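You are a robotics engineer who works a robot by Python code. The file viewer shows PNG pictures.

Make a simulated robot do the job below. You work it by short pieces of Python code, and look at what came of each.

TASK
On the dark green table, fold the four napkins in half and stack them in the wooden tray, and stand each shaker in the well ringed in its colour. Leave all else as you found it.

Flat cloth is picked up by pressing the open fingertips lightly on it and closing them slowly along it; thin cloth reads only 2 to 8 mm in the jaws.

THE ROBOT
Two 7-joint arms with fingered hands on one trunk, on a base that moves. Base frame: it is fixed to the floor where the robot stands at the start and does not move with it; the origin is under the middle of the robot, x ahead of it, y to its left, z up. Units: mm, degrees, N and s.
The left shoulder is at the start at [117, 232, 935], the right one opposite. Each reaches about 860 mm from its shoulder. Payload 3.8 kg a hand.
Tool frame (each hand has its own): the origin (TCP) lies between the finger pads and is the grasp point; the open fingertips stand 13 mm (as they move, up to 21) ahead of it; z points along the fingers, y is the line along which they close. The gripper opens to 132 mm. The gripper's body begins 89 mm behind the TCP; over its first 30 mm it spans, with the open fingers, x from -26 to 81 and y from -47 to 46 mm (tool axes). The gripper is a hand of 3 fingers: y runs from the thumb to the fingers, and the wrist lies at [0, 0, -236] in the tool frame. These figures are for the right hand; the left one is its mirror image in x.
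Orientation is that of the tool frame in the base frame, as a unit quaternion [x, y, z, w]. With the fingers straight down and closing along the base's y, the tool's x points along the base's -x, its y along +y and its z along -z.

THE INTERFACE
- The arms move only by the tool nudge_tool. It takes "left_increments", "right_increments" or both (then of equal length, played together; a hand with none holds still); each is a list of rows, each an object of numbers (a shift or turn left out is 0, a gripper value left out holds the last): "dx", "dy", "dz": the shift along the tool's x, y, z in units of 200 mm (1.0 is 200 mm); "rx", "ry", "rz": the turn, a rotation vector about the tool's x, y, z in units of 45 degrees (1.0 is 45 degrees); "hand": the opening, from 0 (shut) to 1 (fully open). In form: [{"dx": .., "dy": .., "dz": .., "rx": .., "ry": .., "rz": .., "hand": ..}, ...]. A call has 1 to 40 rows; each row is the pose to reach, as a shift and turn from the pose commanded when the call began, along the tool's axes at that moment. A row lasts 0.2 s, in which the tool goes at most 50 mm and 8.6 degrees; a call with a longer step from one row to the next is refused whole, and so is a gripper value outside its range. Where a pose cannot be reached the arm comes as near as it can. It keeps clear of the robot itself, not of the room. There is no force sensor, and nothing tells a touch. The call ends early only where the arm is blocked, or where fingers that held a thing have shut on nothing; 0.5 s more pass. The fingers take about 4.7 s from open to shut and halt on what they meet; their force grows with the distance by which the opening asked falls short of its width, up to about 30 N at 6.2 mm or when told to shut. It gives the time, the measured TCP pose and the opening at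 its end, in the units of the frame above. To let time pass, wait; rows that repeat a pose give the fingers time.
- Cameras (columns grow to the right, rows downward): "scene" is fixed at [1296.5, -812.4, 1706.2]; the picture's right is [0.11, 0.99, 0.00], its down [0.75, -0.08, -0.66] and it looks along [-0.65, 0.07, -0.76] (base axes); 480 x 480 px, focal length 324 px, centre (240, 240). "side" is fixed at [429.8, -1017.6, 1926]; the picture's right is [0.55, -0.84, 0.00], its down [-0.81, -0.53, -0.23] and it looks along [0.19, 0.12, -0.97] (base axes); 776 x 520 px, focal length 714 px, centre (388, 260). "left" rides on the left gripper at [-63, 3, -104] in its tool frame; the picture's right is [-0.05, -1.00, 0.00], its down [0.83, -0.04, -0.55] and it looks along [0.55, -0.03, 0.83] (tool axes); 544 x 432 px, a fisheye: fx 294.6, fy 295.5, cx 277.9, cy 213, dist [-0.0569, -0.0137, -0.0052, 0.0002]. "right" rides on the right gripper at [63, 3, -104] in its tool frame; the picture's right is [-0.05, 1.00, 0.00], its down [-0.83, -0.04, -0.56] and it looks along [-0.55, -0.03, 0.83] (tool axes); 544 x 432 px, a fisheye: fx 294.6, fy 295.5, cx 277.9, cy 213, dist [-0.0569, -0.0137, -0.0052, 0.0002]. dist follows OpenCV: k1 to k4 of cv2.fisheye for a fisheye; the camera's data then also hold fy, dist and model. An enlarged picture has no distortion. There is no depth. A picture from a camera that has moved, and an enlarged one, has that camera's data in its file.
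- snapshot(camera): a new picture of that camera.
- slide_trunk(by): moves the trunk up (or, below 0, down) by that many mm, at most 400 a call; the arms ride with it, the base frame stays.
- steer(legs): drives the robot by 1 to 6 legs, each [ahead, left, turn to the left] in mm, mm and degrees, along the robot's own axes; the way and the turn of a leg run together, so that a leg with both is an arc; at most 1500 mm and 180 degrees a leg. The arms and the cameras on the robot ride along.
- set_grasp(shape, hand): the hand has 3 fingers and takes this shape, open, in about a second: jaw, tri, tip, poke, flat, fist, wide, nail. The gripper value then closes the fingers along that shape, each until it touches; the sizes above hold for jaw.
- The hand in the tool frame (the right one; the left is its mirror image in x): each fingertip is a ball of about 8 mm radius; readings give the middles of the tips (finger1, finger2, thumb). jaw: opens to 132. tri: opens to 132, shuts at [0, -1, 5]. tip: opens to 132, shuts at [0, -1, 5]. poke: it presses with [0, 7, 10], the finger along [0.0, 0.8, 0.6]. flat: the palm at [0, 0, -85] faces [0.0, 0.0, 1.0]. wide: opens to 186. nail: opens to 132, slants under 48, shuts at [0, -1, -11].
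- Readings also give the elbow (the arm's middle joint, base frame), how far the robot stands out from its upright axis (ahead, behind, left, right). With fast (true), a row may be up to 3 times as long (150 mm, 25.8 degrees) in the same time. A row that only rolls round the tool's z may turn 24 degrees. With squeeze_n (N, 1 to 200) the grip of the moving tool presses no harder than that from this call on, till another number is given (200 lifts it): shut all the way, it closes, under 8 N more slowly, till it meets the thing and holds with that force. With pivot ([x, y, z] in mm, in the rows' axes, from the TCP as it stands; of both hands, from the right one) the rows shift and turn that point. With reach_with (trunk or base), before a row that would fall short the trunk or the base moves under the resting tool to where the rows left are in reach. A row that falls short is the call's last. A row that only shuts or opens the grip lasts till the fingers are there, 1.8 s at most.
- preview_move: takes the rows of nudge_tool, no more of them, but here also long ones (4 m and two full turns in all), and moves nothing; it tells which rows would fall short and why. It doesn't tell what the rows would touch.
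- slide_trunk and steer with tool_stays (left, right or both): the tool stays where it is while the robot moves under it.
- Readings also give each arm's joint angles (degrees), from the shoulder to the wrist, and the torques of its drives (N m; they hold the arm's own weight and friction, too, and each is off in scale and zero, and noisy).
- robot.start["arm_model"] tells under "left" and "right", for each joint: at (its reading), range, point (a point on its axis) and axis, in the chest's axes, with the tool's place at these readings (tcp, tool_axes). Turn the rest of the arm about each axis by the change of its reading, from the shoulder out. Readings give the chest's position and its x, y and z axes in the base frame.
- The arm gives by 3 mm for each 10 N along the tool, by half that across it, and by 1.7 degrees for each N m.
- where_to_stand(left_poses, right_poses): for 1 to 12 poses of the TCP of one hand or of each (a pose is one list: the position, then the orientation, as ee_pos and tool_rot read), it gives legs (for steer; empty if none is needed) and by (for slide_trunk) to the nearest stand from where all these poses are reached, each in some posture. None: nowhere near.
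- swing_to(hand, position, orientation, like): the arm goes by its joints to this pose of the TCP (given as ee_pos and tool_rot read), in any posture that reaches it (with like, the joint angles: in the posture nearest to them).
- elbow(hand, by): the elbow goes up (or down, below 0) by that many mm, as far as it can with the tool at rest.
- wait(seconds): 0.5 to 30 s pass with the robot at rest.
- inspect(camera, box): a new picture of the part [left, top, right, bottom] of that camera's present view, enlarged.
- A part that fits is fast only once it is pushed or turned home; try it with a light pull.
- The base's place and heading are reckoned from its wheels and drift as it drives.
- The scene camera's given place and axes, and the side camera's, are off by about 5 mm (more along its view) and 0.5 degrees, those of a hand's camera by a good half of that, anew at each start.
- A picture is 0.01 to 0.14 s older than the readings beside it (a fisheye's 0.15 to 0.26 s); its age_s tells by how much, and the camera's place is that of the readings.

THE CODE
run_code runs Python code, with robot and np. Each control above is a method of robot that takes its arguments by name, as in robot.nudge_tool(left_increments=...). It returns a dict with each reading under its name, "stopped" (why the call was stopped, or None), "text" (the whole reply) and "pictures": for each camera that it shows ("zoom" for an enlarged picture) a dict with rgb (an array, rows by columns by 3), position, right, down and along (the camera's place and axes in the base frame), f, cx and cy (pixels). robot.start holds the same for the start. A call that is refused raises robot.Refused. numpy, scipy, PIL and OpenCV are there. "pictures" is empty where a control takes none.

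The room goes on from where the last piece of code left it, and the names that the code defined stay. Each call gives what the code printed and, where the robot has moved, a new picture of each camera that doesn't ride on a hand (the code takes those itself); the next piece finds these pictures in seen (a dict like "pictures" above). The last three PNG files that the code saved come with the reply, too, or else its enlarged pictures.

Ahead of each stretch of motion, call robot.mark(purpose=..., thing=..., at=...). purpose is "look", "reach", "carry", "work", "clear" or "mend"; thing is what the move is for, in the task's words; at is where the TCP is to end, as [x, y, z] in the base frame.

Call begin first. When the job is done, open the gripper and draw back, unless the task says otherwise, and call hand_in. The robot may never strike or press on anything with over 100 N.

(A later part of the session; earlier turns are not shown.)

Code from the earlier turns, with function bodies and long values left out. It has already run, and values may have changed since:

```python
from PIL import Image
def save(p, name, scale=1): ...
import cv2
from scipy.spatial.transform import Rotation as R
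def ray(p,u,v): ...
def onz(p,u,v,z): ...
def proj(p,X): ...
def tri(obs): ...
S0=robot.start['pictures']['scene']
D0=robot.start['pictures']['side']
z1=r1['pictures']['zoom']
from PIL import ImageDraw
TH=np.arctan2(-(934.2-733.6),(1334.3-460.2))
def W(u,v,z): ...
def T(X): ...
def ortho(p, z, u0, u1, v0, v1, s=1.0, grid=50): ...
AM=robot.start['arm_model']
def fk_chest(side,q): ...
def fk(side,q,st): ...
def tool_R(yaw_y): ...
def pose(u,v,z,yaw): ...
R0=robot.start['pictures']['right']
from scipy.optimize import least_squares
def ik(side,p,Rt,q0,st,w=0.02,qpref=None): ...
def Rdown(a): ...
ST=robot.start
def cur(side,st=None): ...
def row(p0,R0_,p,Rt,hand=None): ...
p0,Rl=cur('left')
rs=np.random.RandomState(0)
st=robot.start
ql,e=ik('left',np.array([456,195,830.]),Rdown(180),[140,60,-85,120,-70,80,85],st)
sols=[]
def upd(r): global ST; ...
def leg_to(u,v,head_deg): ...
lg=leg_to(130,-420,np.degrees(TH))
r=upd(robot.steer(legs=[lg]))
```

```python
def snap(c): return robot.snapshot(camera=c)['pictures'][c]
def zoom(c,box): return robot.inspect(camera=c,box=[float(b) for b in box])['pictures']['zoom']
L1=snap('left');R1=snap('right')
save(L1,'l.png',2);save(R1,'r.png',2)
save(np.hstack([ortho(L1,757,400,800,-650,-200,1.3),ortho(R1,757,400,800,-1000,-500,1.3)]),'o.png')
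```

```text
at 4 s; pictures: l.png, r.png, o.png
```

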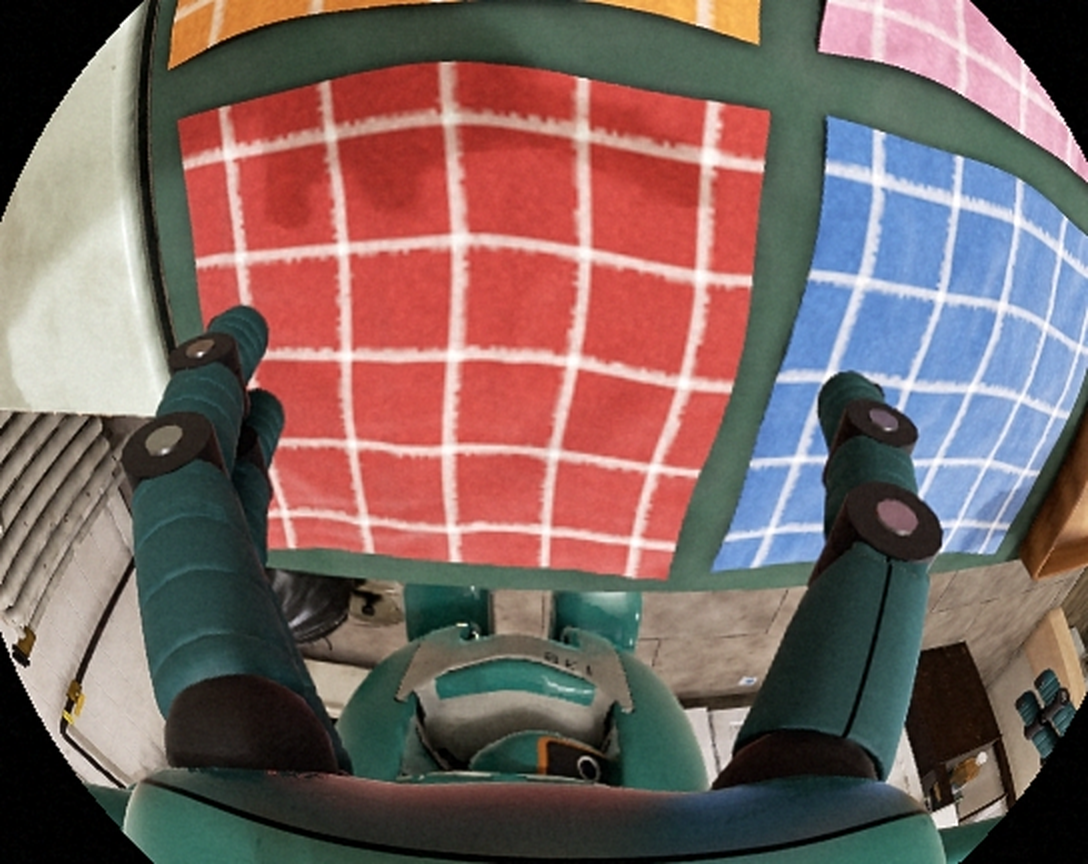

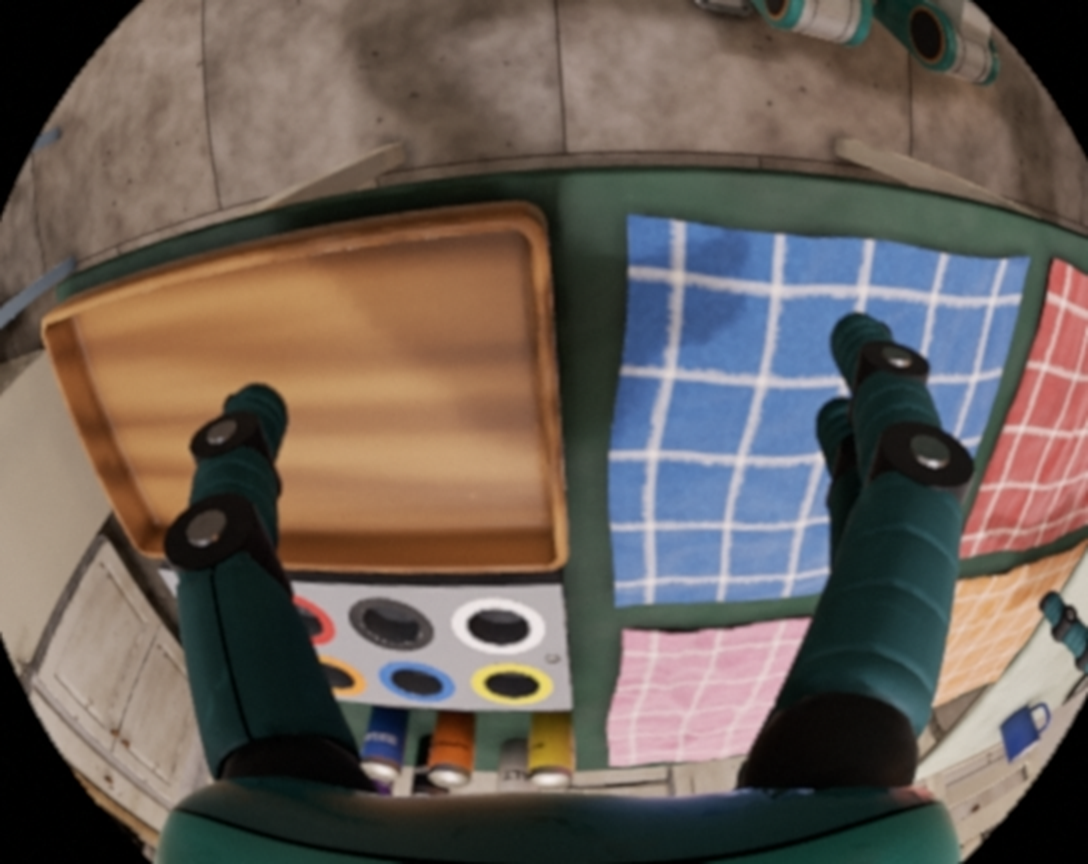

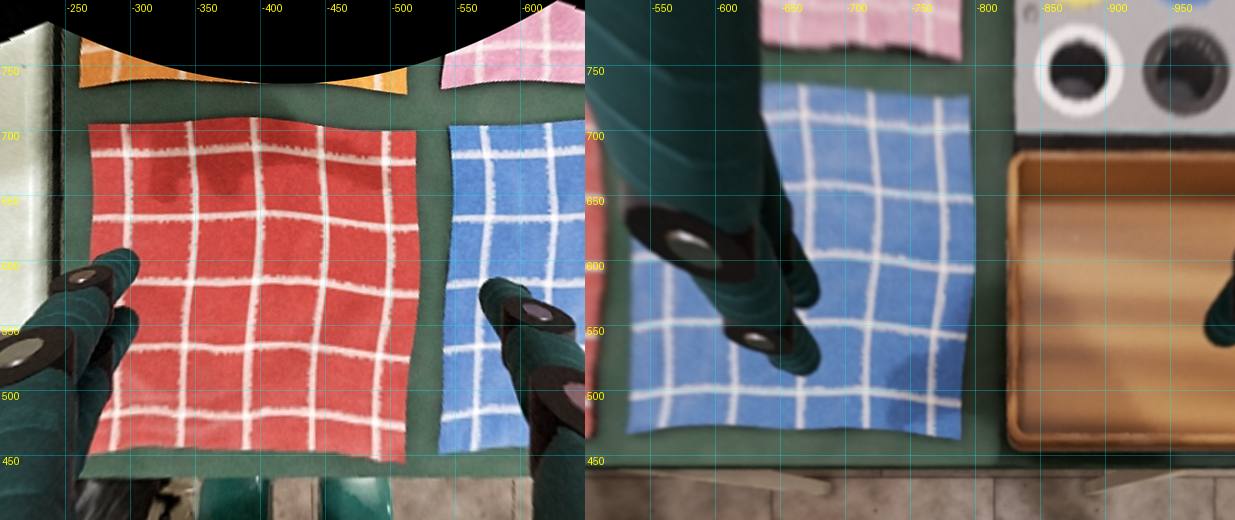

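```python
def gray(im): return cv2.GaussianBlur(im.astype(np.float32).min(2),(0,0),1.2)
def camR(p):
    M=np.stack([p['right'],p['down'],p['along']],1); U_,_,Vt=np.linalg.svd(M); return U_@Vt
def moved(p,x):
    Rm=R.from_rotvec(np.array(x[3:])).as_matrix()@camR(p); q=dict(p); q['position']=np.array(p['position'])+np.array(x[:3]); q['right'],q['down'],q['along']=Rm.T; return q
def matches(p,ref,z,box,search=25,half=28,step=25,thr=0.75):
    u0,u1,v0,v1=box; m=search+half
    A=gray(ortho(ref,z,u0-m,u1+m,v0-m,v1+m,1,0)); B=gray(ortho(p,z,u0-m,u1+m,v0-m,v1+m,1,0))
    X=[];px=[]
    for i in range(m,A.shape[0]-m,step):
        for j in range(m,A.shape[1]-m,step):
            t=A[i-half:i+half,j-half:j+half]
            if t.std()<8: continue
            c=cv2.matchTemplate(B[i-m:i+m,j-m:j+m],t,cv2.TM_CCOEFF_NORMED)
            k=np.unravel_index(c.argmax(),c.shape)
            if c[k]<thr or min(k)==0 or max(k)==2*search: continue
            di=k[0]-search+0.5*(c[k[0]-1,k[1]]-c[k[0]+1,k[1]])/(c[k[0]-1,k[1]]-2*c[k]+c[k[0]+1,k[1]])
            dj=k[1]-search+0.5*(c[k[0],k[1]-1]-c[k[0],k[1]+1])/(c[k[0],k[1]-1]-2*c[k]+c[k[0],k[1]+1])
            u=u1+m-i; v=v1+m-j
            X.append(W(u,v,z)); px.append(proj(p,W(u-di,v-dj,z))[0])
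    return np.array(X),np.array(px)
def pnp(p,X,px,prior=(30,0.03)):
    f=lambda x: np.r_[(proj(moved(p,x),X)-px).ravel(), x[:3]/prior[0], x[3:]/prior[1]]
    s=least_squares(f,np.zeros(6),loss='soft_l1',f_scale=0.7,x_scale=[1,1,1,.005,.005,.005])
    e=np.linalg.norm(s.fun[:-6].reshape(-1,2),axis=1)
    return moved(p,s.x),e
def register(p,box,ref=None,z=757,verbose=True):
    ref=ref or D0; q=p
    for search in (24,8,4):
        X,px=matches(q,ref,z,box,search=search)
        q,e=pnp(q,X,px)
    if verbose: print('n',len(X),'med err',np.median(e).round(2),'shift',T(q['position']-p['position']),'rot',np.degrees(T(R.from_matrix(camR(q)@camR(p).T).as_rotvec())).round(2).tolist())
    return q,X,px
def tcp_map(side,p,q,st=None):
    P,Rt=cur(side,st); dR=camR(q)@camR(p).T
    return q['position']+dR@(P-p['position']), dR@Rt
L1m,X,px=register(L1,(460,760,-700,-250)); print(T(tcp_map('left',L1,L1m)[0]),T(ST['left_ee_pos']))
R1m,X,px=register(R1,(460,720,-790,-500)); print(T(tcp_map('right',R1,R1m)[0]),T(ST['right_ee_pos']))
R0m,X,px=register(R0,(460,760,-600,-250)); print(T(tcp_map('right',R0,R0m,robot.start)[0]),T(robot.start['right_ee_pos']))
S0m,X,px=register(S0,(460,990,-790,-250))
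def draw_tips(side,p,st,sc=2):
    P,Rt=cur(side,st); I=Image.fromarray(p['rgb']).resize((544*sc,432*sc),Image.LANCZOS); d=ImageDraw.Draw(I)
    for t in st[side+'_fingertips']:
        c=P+Rt@np.array(t); w=c-p['position']; w/=np.linalg.norm(w); a=np.cross(w,[0,0,1]);a/=np.linalg.norm(a);b=np.cross(w,a)
        pts=proj(p,[c+8*(a*np.cos(k)+b*np.sin(k)) for k in np.linspace(0,2*np.pi,30)])*sc
        d.line([tuple(x) for x in pts],fill=(255,255,0))
    return np.array(I)
save(np.vstack([draw_tips('left',L1,ST)[250:520],draw_tips('right',R1,ST)[250:520]]),'t.png')
```

```text
n 146 med err 0.36 shift [ 8.  10.5 -0.1] rot [-0.32, 0.05, 0.35]
[ 644.2 -430.   878.5] [ 636.2 -439.5  878.6]
n 75 med err 0.26 shift [-0.9 10.4 -2.8] rot [-0.27, 1.14, 0.1]
[ 458.7 -811.5  904. ] [ 461.6 -821.5  908. ]
n 95 med err 0.42 shift [-3.9 14.9 -1.8] rot [-0.95, 0.87, -0.37]
[ 407.4 -300.5  904.8] [ 412.8 -313.3  907.6]
n 480 med err 0.18 shift [ 9.8  6.7 -2.2] rot [-0.41, 0.19, 0.06]
at 4 s; pictures: t.png
```

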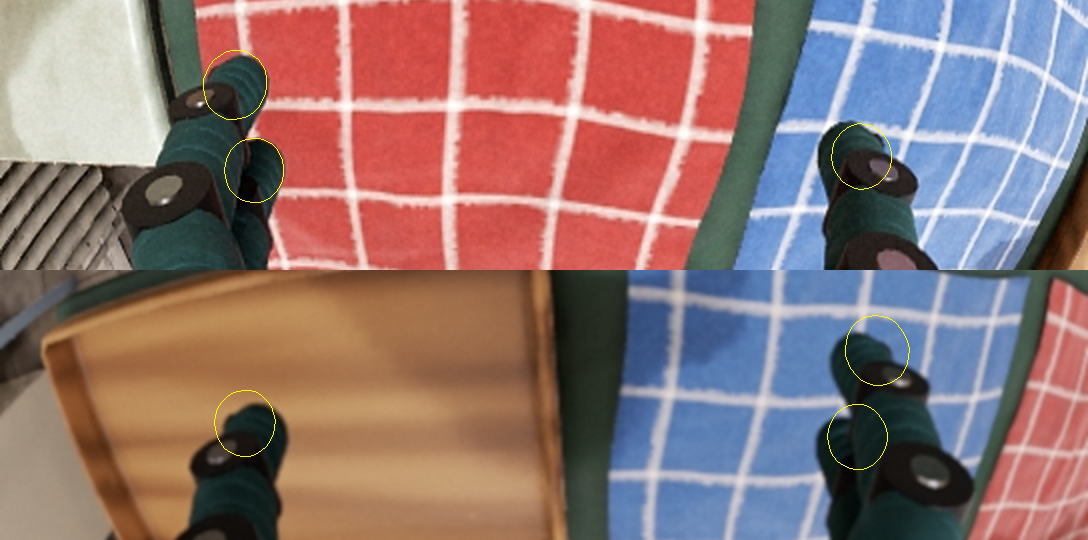

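```python
from scipy.spatial.transform import Slerp
from scipy.interpolate import PchipInterpolator
CMD={}
def sync(*sides):
    for s in sides or ('left','right'): CMD[s]=cur(s)
sync()
TIPS=[]
def play(L=None,Rr=None,preview=False,**kw):
    # L, Rr: lists of (pos_base, Rmat, opening_mm or None)
    args={}
    for s,seq in (('left',L),('right',Rr)):
        if seq is not None:
            args[s+'_increments']=[row(*CMD[s],p,Rm,None if o is None else min(1,o/131.8)) for p,Rm,o in seq]
    if preview:
        return robot.preview_move(**args)['text']
    r=upd(robot.nudge_tool(**args,**kw))
    for s,seq in (('left',L),('right',Rr)):
        if seq is not None:
            CMD[s]=(np.array(seq[-1][0],float),seq[-1][1])
            P,Rt=cur(s); e=P-CMD[s][0]
            TIPS.append((s,r[s+'_grip_width'],r[s+'_fingertips']))
            print(s,'at',T(P),'err',T(e),'%.1f deg'%np.degrees(R.from_matrix(Rt@CMD[s][1].T).magnitude()),'grip',r[s+'_grip_width'],'tips',r[s+'_fingertips'],'q',r[s+'_joint angles'])
            if r.get('stopped'): sync(s)
    if r.get('stopped') or 'short' in r['text']: print(r['text'])
    return r
def ease(n):
    t=np.arange(1,n+1)/n; return 0.6*(1-np.cos(np.pi*t))/2+0.4*t
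def path(side,wps,n,o=None,ts=None,start=None):
    # smooth path through waypoints [(pos,R),...]
    pts=[start or CMD[side]]+list(wps); P=np.array([p for p,_ in pts],float)
    if ts is None:
        d=[max(np.linalg.norm(P[i+1]-P[i]),1e-3) for i in range(len(P)-1)]; ts=np.r_[0,np.cumsum(d)]/np.sum(d)
    ts=np.array(ts,float); ts[-1]=1
    t=np.clip(ease(n),0,1); pp=PchipInterpolator(ts,P)(t); rr=Slerp(ts,R.from_matrix([m for _,m in pts]))(t).as_matrix()
    return [(pp[i],rr[i],o) for i in range(n)]
RC=tool_R(180)
OFF={'left':np.array([-8,-9.5,0.]),'right':np.array([0,-10,3.])}
def M(side,u,v,z): return W(*(np.array([u,v,z])+OFF[side]))
robot.mark(purpose='reach',thing='red napkin',at=M('left',585,-278,835).tolist())
r=play(L=path('left',[(M('left',585,-278,835),RC)],16,o=62))
robot.mark(purpose='reach',thing='red napkin',at=M('right',579,-500,870).tolist())
r=upd(robot.swing_to(hand='right',position=M('right',579,-500,870).tolist(),orientation=R.from_matrix(RC).as_quat().tolist(),like=[141.7,58,-76.8,112,110.3,-93.1,-93.2])); print(r['text']); sync('right')
```

```text
left at [ 577.  -287.7  835.2] err [-0.  -0.2  0.2] 0.3 deg grip 61.6 tips [[-12.0, 39.6, 4.9], [11.7, 38.6, 5.6], [-0.2, -40.4, 4.0]] q [152.1, 73.1, -91.9, 118.8, -64.0, 86.8, 75.5]
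time: 15.2
left_ee_pos: [498.1, -409.9, 834.8]
left_tool_rot: [-0.622, 0.783, 0.0, 0.002]
left_grip_width: 61.6
left_shape: jaw
left_fingertips: [[-12.0, 39.6, 4.9], [11.7, 38.6, 5.6], [-0.2, -40.4, 4.0]]
left_joint angles: [152.6, 73.0, -92.6, 118.7, -63.8, 86.5, 75.2]
left_joint torques: [12.97, 1.78, 5.95, -1.42, 0.03, 0.28, 0.4]
left_elbow: [462.0, -113.9, 1076.9]
right_ee_pos: [450.3, -626.5, 873.3]
right_tool_rot: [-0.623, 0.782, 0.0, 0.002]
right_grip_width: 131.8
right_shape: jaw
right_fingertips: [[11.8, 74.0, 4.9], [-12.1, 74.2, 5.7], [0.0, -75.4, 5.0]]
right_joint angles: [140.8, 62.0, -69.6, 110.7, 114.2, -100.1, -96.8]
right_joint torques: [13.72, 1.51, 5.77, -2.85, -0.08, 0.14, 0.0]
right_elbow: [325.9, -891.9, 1043.9]
trunk travel left (down, up): [-219.0, 263.0]
robot x, y, heading: [29.3, -442.4, -13.2]
stands out: [530.0, 300.0, 490.0, 440.0]
chest position: [102.3, -457.3, 925.7]
chest axes: [[0.7768, -0.1828, -0.6027], [0.2291, 0.9734, 0.0], [0.5866, -0.1381, 0.798]]
at 15 s; pictures: scene, side
```

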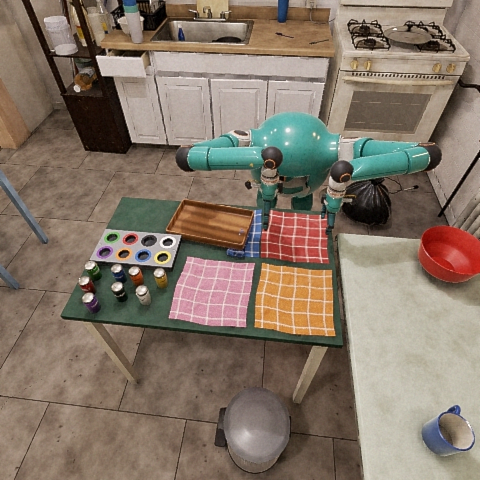

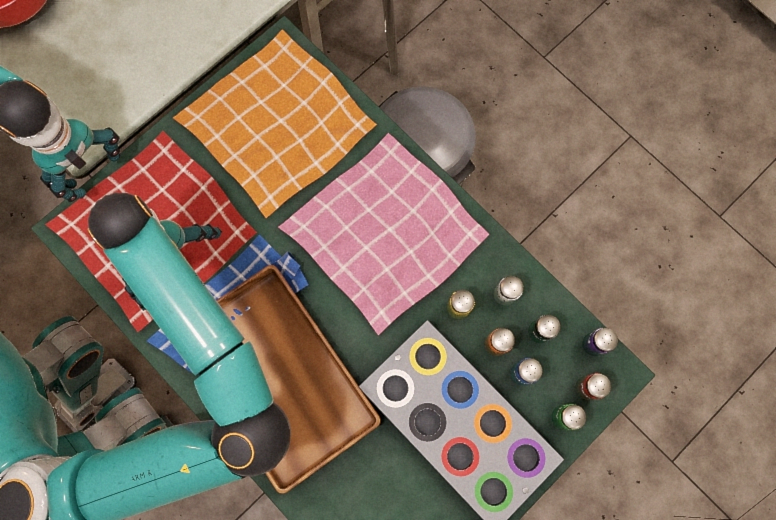

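```python
L2=snap('left');R2=snap('right')
a1=zoom('scene',[150,180,280,310]); a2=zoom('side',[120,210,400,510])
save(a1,'a1.png',2); save(np.hstack([L2['rgb'],R2['rgb']]),'h.png',1.5); save(a2,'a2.png',1.3)
```

```text
at 15 s; pictures: a1.png, h.png, a2.png
```

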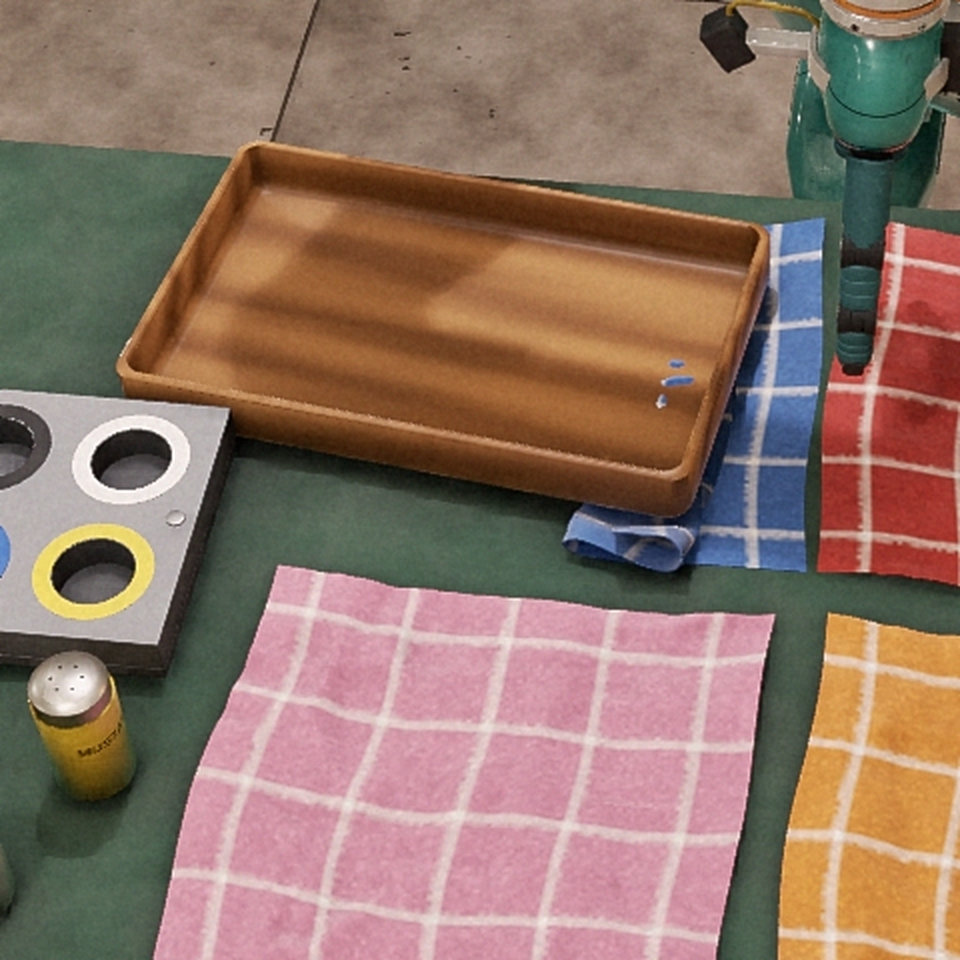

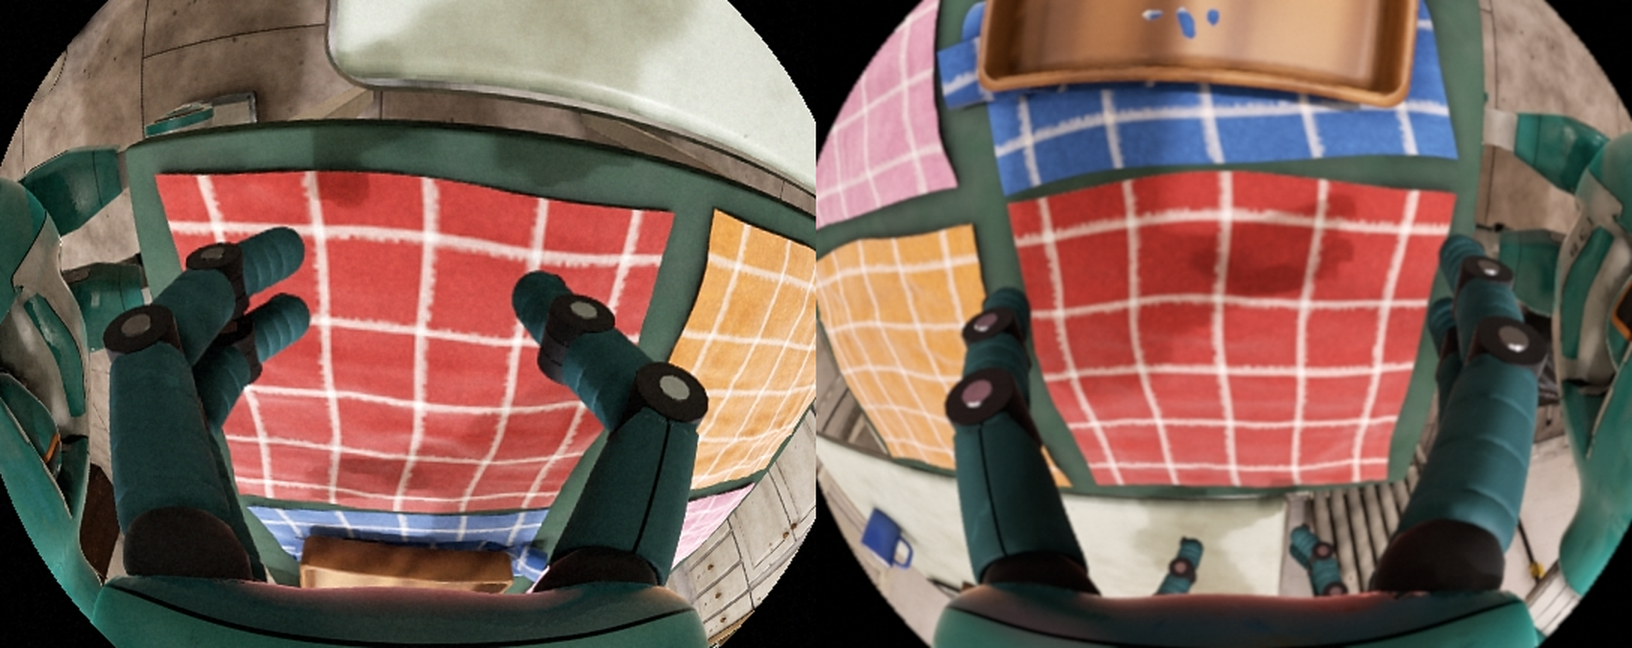

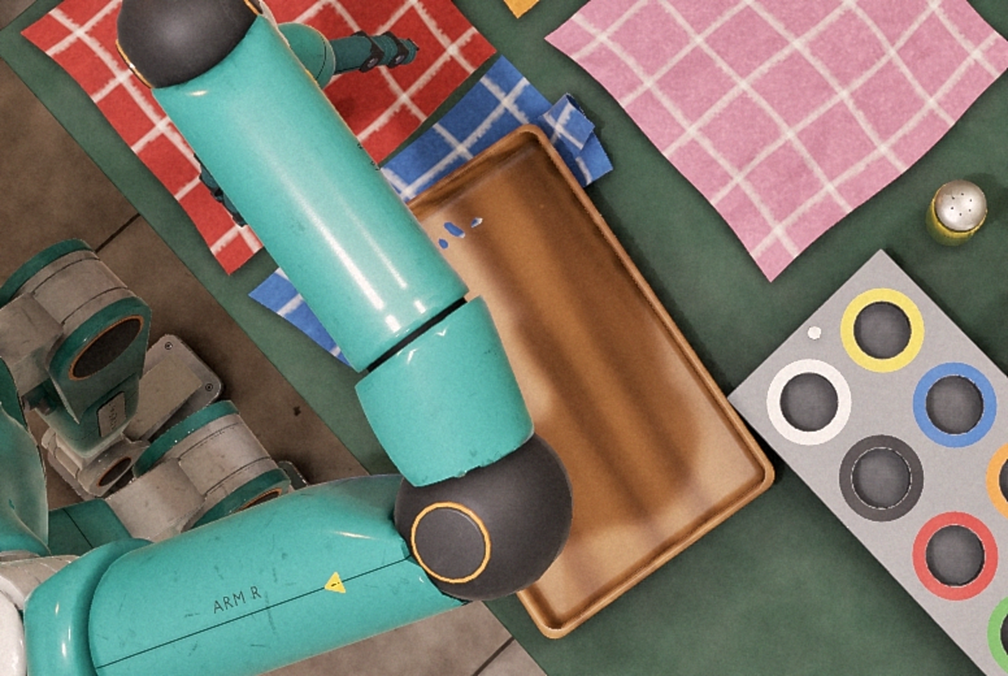

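```python
qa=np.array([-57.3, 96.4, 126.5, 119.0, 120.4, -109.8, -51.5]);qb=np.array(ST['right_joint angles'])
for t in np.linspace(0,1,11):
    p,Rm,pts,_=fk('right',qa+(qb-qa)*t,ST)
    print(round(t,1),T(p),'tips',T(p+Rm@[0,74,5]),T(p+Rm@[0,-75,5]),'elbow',T(pts[3]))
c1=zoom('scene',[220,232,265,268]); c2=zoom('side',[240,220,330,310]); 
save(np.hstack([cv2.resize(c1['rgb'],(700,700)),cv2.resize(c2['rgb'],(1044,700))]),'c.png')
D2=snap('side');S2=zoom('scene',[150,180,280,310])
def corr_scene(p):  # apply the scene->map correction
    dR=camR(S0m)@camR(S0).T; q=dict(p); q['position']=S0m['position']; q['right'],q['down'],q['along']=(dR@camR(p)).T; return q
save(np.hstack([ortho(D2,790,400,780,-950,-480,1.8),ortho(corr_scene(S2),790,400,780,-950,-480,1.8)]),'o.png')
save(np.hstack([ortho(D0,790,400,780,-1200,-730,1.8),ortho(corr_scene(z1),790,400,780,-1200,-730,1.8)]),'o0.png')
```

```text
0.0 [ 461.8 -821.7  908.6] tips [ 462.3 -747.7  903.8] [ 461.2 -896.7  903.4] elbow [ 228.4 -971.5 1027.4]
0.1 [ 461.4 -835.1  892.8] tips [ 461.1 -760.9  894.6] [ 462.2 -909.3  881. ] elbow [ 213.  -980.4  995.4]
0.2 [ 469.1 -836.6  869.5] tips [ 465.  -763.3  879.7] [ 474.  -908.9  849.3] elbow [ 212.4 -987.3  953.6]
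0.3 [ 486.8 -821.6  843.9] tips [ 475.4 -750.8  863. ] [ 499.2 -889.9  815.1] elbow [ 230.5 -989.3  908.9]
0.4 [ 512.4 -787.8  823.2] tips [ 490.1 -722.2  849.7] [ 535.4 -849.8  787.4] elbow [ 267.6 -983.6  869.8]
0.5 [ 539.9 -737.3  813.1] tips [ 504.6 -679.6  843.6] [ 575.6 -790.4  773.7] elbow [ 320.2 -968.7  844.9]
0.6 [ 562.  -676.2  815.2] tips [ 513.1 -629.2  845.3] [ 610.5 -718.3  776.3] elbow [ 381.  -944.2  841. ]
0.7 [ 573.6 -613.7  826.2] tips [ 513.1 -579.2  851.4] [ 633.5 -643.8  792. ] elbow [ 440.5 -911.6  861.5]
0.8 [ 575.8 -560.1  840.7] tips [ 506.8 -538.4  857.4] [ 643.9 -578.2  814.6] elbow [ 488.5 -873.5  905.8]
0.9 [ 574.9 -523.7  855.6] tips [ 501.6 -514.   861.7] [ 647.9 -531.4  839.6] elbow [ 516.2 -833.8  969.4]
1.0 [ 579.1 -509.8  873.8] tips [ 505.1 -509.7  868.6] [ 654.1 -509.8  869.1] elbow [ 517.3 -796.4 1044.3]
at 15 s; pictures: c.png, o.png, o0.png
```

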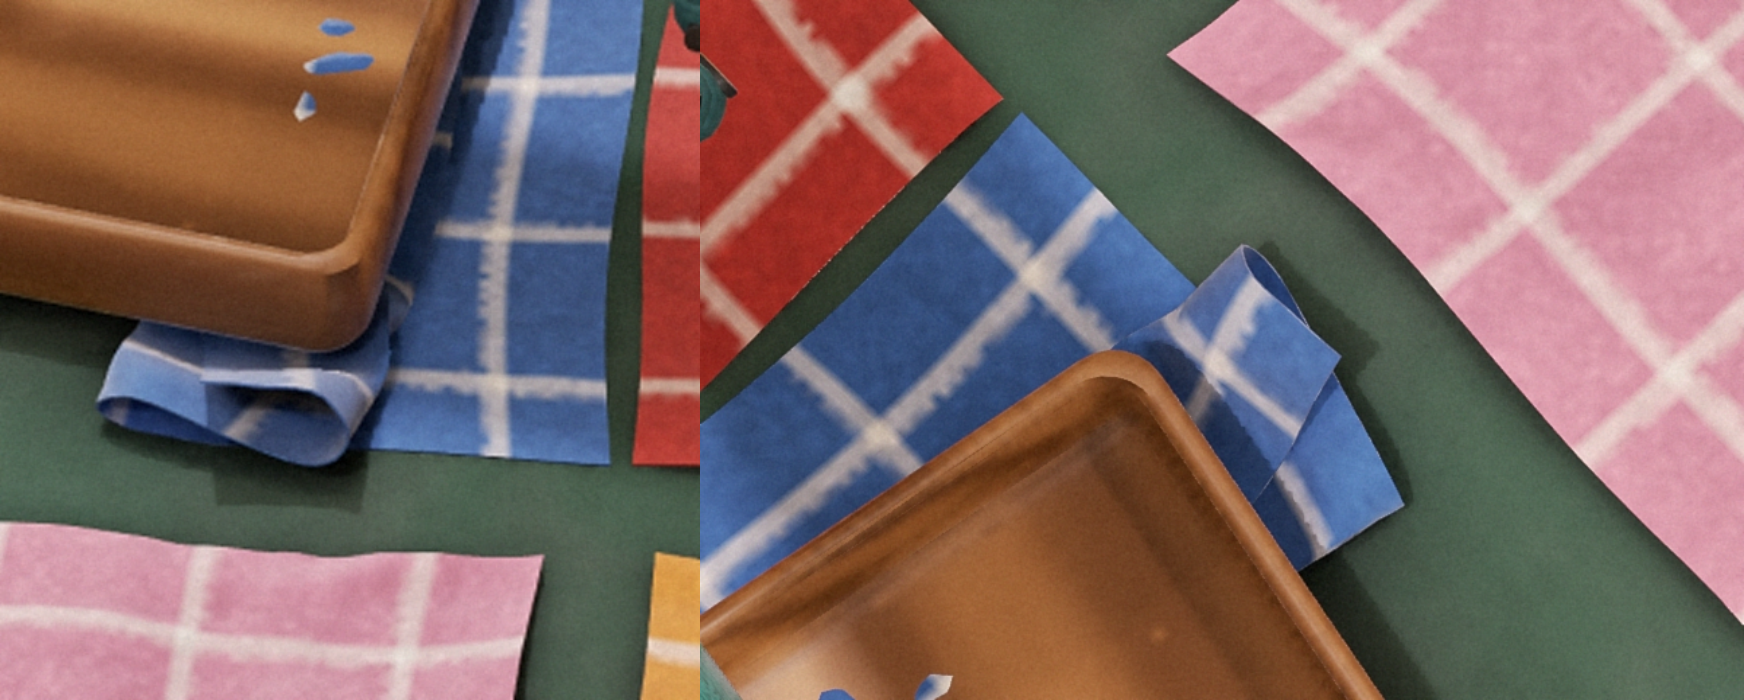

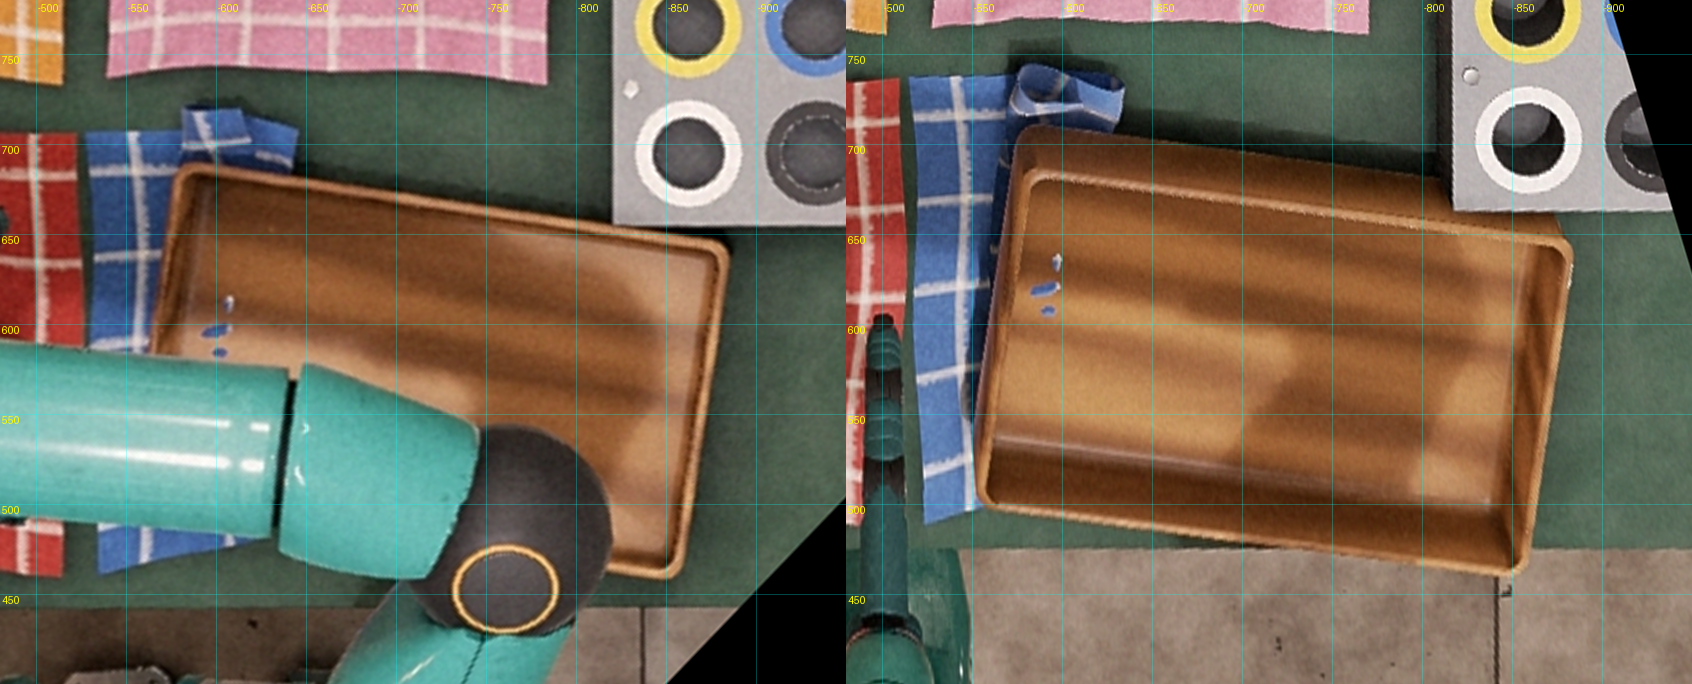

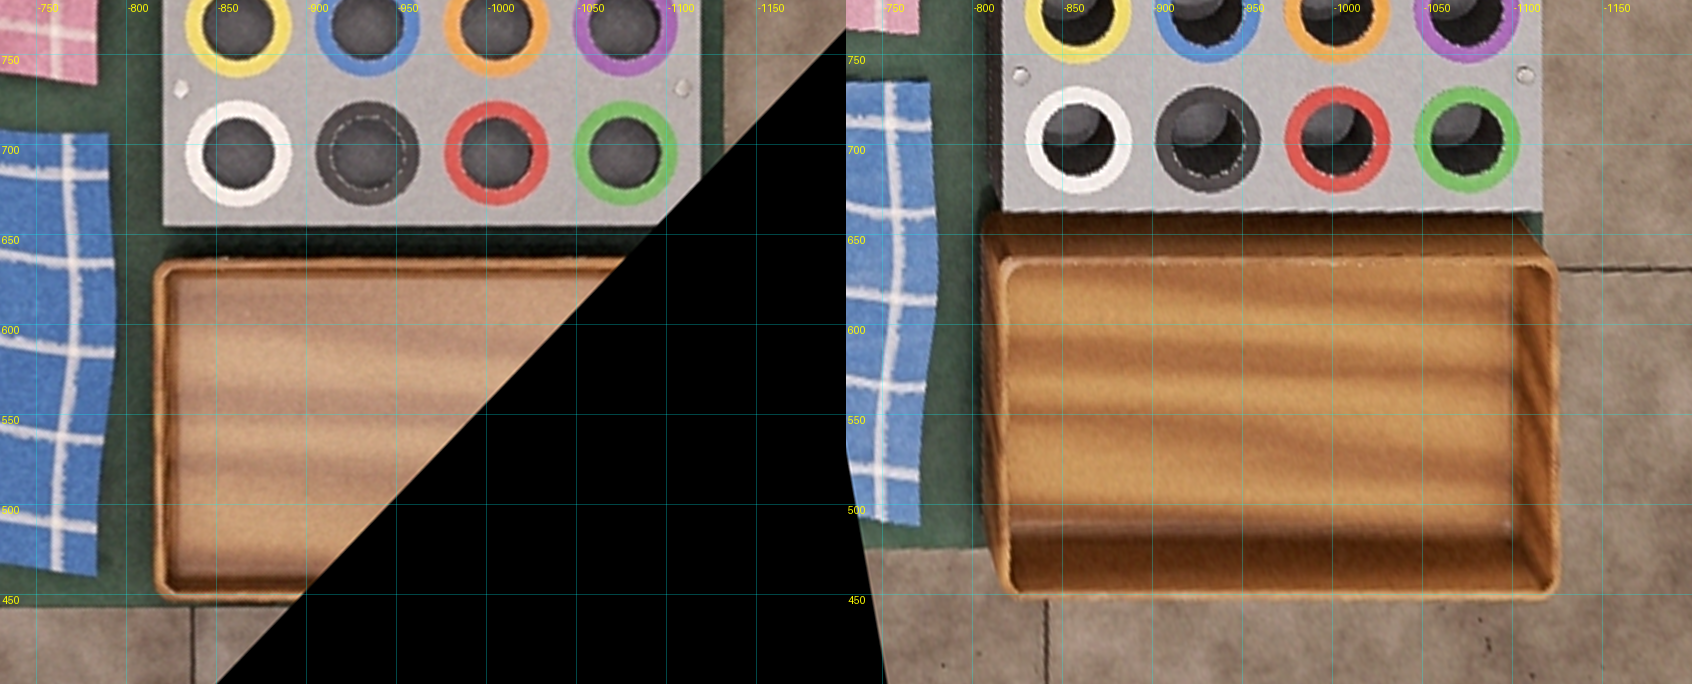

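```python
R2m,X,px=register(R2,(480,700,-490,-270)); print('right tcp map-told',T(tcp_map('right',R2,R2m)[0])-T(ST['right_ee_pos']))
L2m,X,px=register(L2,(480,700,-490,-270)); print('left tcp map-told',T(tcp_map('left',L2,L2m)[0])-T(ST['left_ee_pos']))
RT=tool_R(82.1)
seq=path('right',[(M('right',562,-760,866),tool_R(110)),(M('right',553.5,-868,828),RT)],17,o=44)
print(play(Rr=seq,preview=True))
robot.mark(purpose='mend',thing='wooden tray',at=M('right',553.5,-868,781).tolist())
r=play(Rr=seq)
R3=snap('right'); save(draw_tips('right',R3,ST),'r.png')
save(ortho(R3,790,420,760,-1000,-640,2),'o.png')
```

```text
n 81 med err 0.23 shift [-2.2  5.1 -3.4] rot [-0.67, 0.0, -0.24]
right tcp map-told [-2.   3.9 -4.1]
n 59 med err 0.59 shift [ 6.1 18.5 -2.1] rot [-0.73, 0.11, 0.33]
left tcp map-told [ 6.2 17.2 -1.3]
every row is in reach
right fingertips at the last pose, as now bent (base frame): [[358.0, -906.0, 827.0], [380.0, -915.0, 827.0], [316.0, -1050.0, 827.0]]
right at [ 553.6 -878.6  831.8] err [ 0.1 -0.6  0.8] 0.3 deg grip 44.5 tips [[12.4, 30.3, 5.1], [-12.0, 30.0, 5.4], [1.1, -32.3, 3.6]] q [125.1, 117.7, -74.0, 110.5, 108.5, -99.1, -58.8]
at 19 s; pictures: scene, side, r.png, o.png
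```

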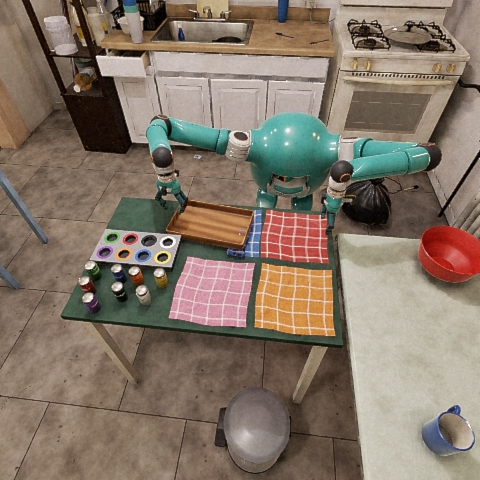

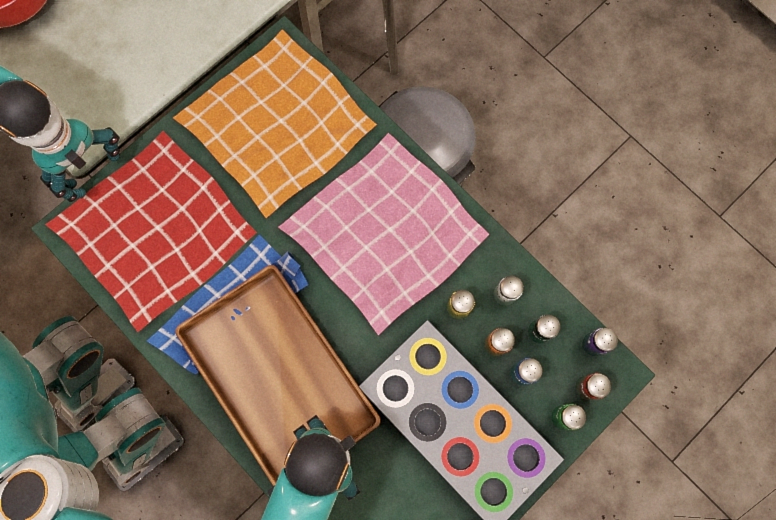

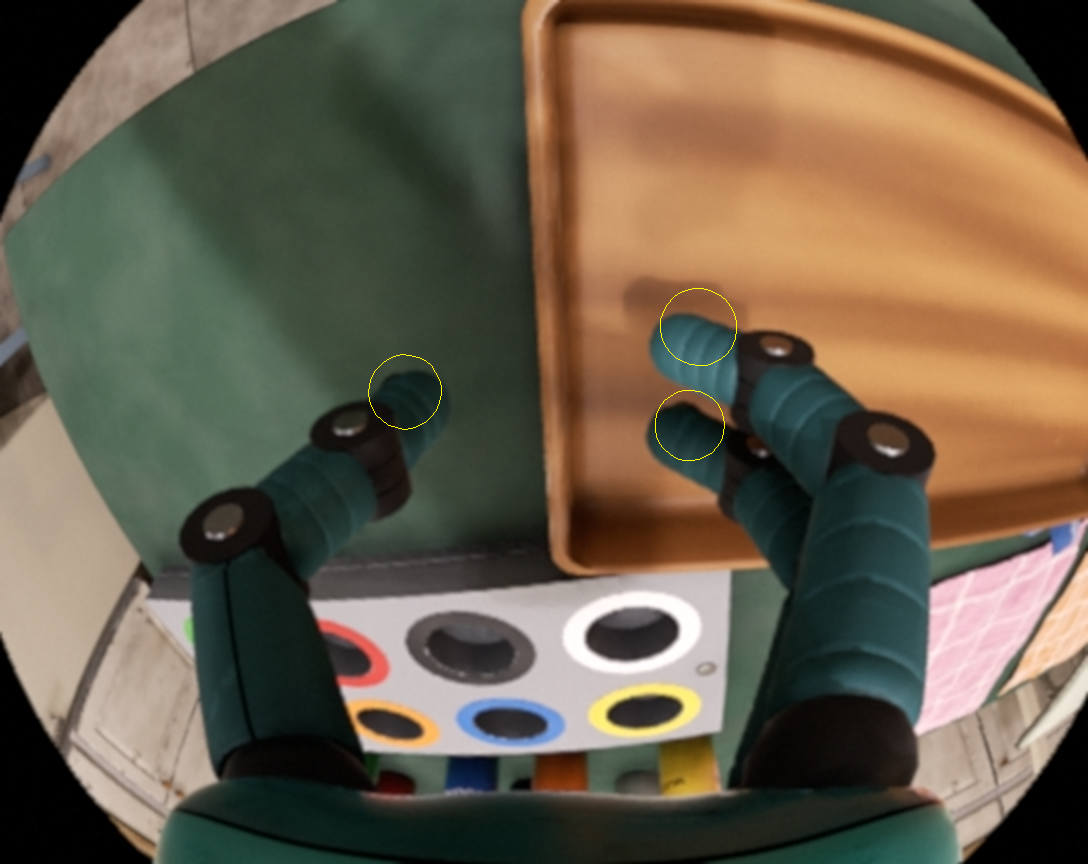

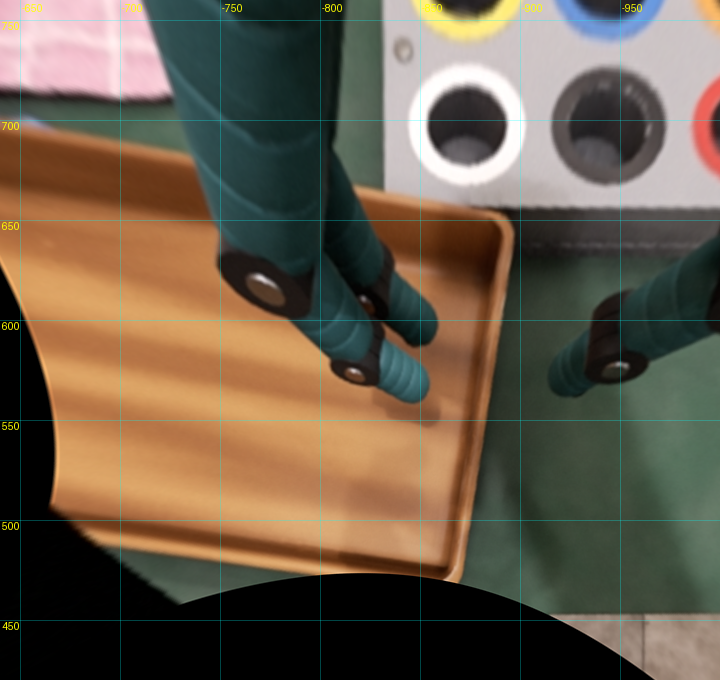

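```python
OFF['right']=np.array([1.5,-11.5,4.])
robot.mark(purpose='mend',thing='wooden tray',at=M('right',545.5,-948,781).tolist())
g=M('right',553.5,-868,781)
seq=path('right',[(g,RT)],5,o=44)+[(g,RT,0)]*2
r=play(Rr=seq)
save(snap('right'),'r.png')
if 3<r['right_grip_width']<14:
    r=play(Rr=path('right',[(M('right',545.5,-948,781.5),tool_R(85.5))],10))
    save(zoom('side',[120,210,400,510]),'a2.png')
```

```text
right at [ 554.4 -880.3  785.5] err [-0.6 -0.8  0.5] 0.3 deg grip 2.3 tips [[12.0, 10.1, 5.5], [-12.0, 10.4, 5.5], [-0.4, -7.2, 2.7]] q [125.9, 118.6, -83.0, 113.5, 105.4, -91.2, -59.1]
at 23 s; pictures: scene, side, r.png
```

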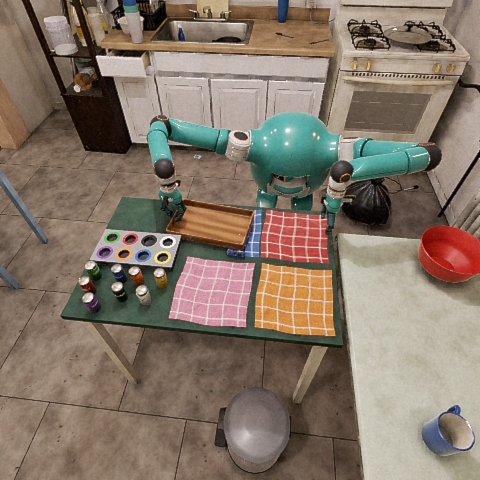

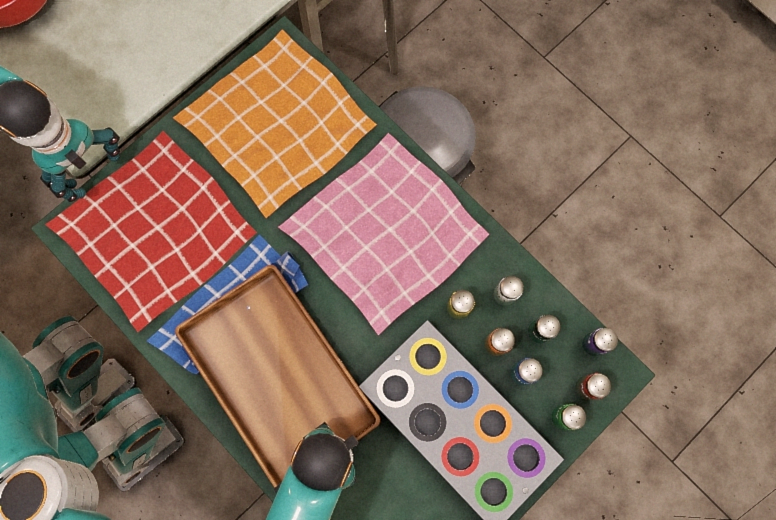

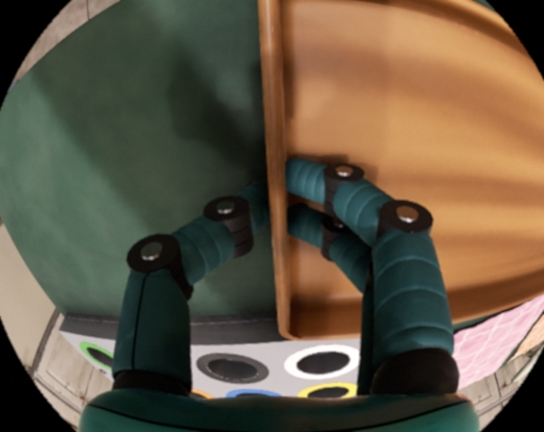

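```python
r=play(Rr=path('right',[(M('right',545.5,-948,781.5),tool_R(85.5))],10))
save(zoom('side',[120,210,400,510]),'a2.png'); save(zoom('scene',[150,180,280,310]),'a1.png',1.5)
```

```text
right at [ 546.2 -960.8  786.6] err [-0.8 -1.3  1.1] 0.4 deg grip 2.7 tips [[12.0, 10.1, 5.5], [-12.9, 10.7, 3.0], [-0.4, -7.2, 2.7]] q [127.3, 122.2, -87.8, 101.9, 104.1, -92.2, -78.1]
at 25 s; pictures: scene, side, a2.png, a1.png
```

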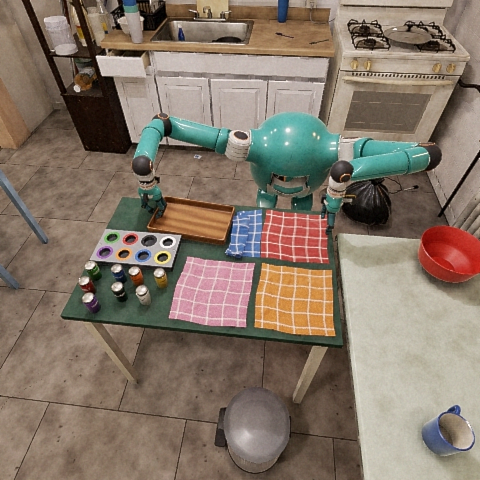

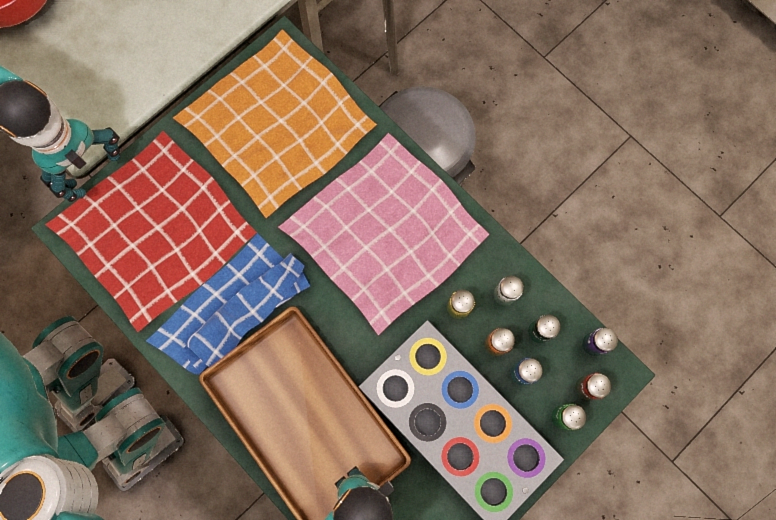

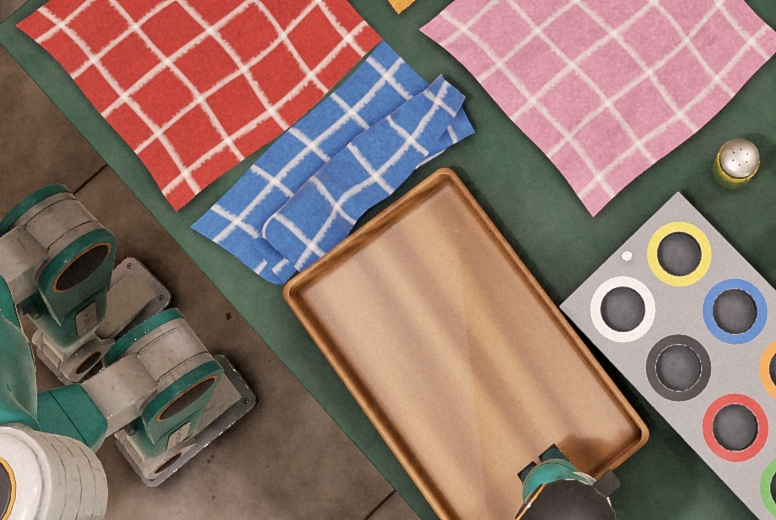

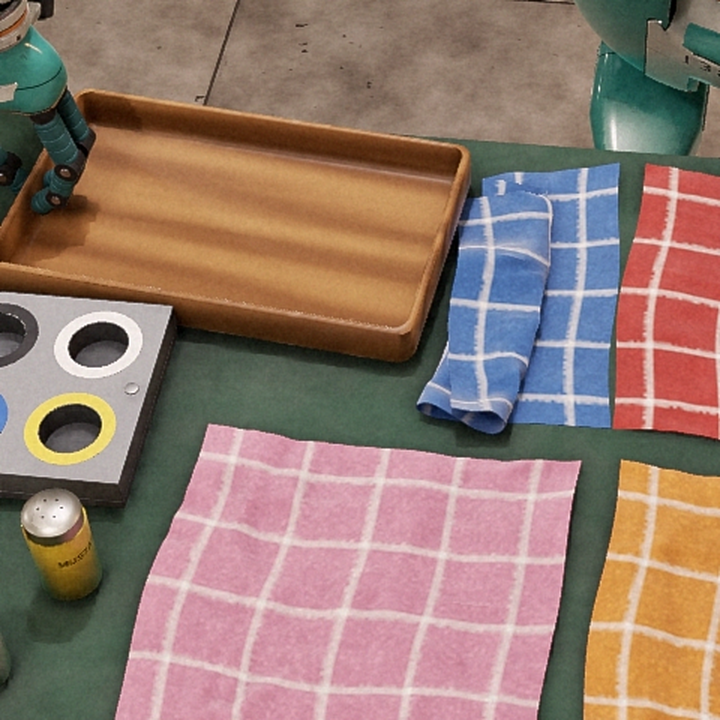

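```python
robot.mark(purpose='mend',thing='wooden tray',at=M('right',543,-1121,781).tolist())
seq=path('right',[(M('right',542.5,-1030,781.5),tool_R(89)),(M('right',542.5,-1120,780.5),tool_R(90))],16)
print(play(Rr=seq,preview=True))
r=play(Rr=seq)
S3=corr_scene(zoom('scene',[90,180,280,310]))
save(np.hstack([ortho(S3,790,400,780,-1200,-730,1.8),ortho(corr_scene(z1),790,400,780,-1200,-730,1.8)]),'o0.png')
```

```text
every row is in reach
right fingertips at the last pose, as now bent (base frame): [[267.0, -1212.0, 781.0], [291.0, -1218.0, 782.0], [275.0, -1232.0, 783.0]]
right at [  543.8 -1132.5   786.2] err [-0.2 -1.   1.7] 0.2 deg grip 3.1 tips [[12.1, 10.2, 4.8], [-12.9, 10.7, 3.0], [-0.4, -7.2, 2.7]] q [120.3, 114.0, -90.0, 59.4, 105.5, -92.2, -118.0]
at 29 s; pictures: scene, side, o0.png
```

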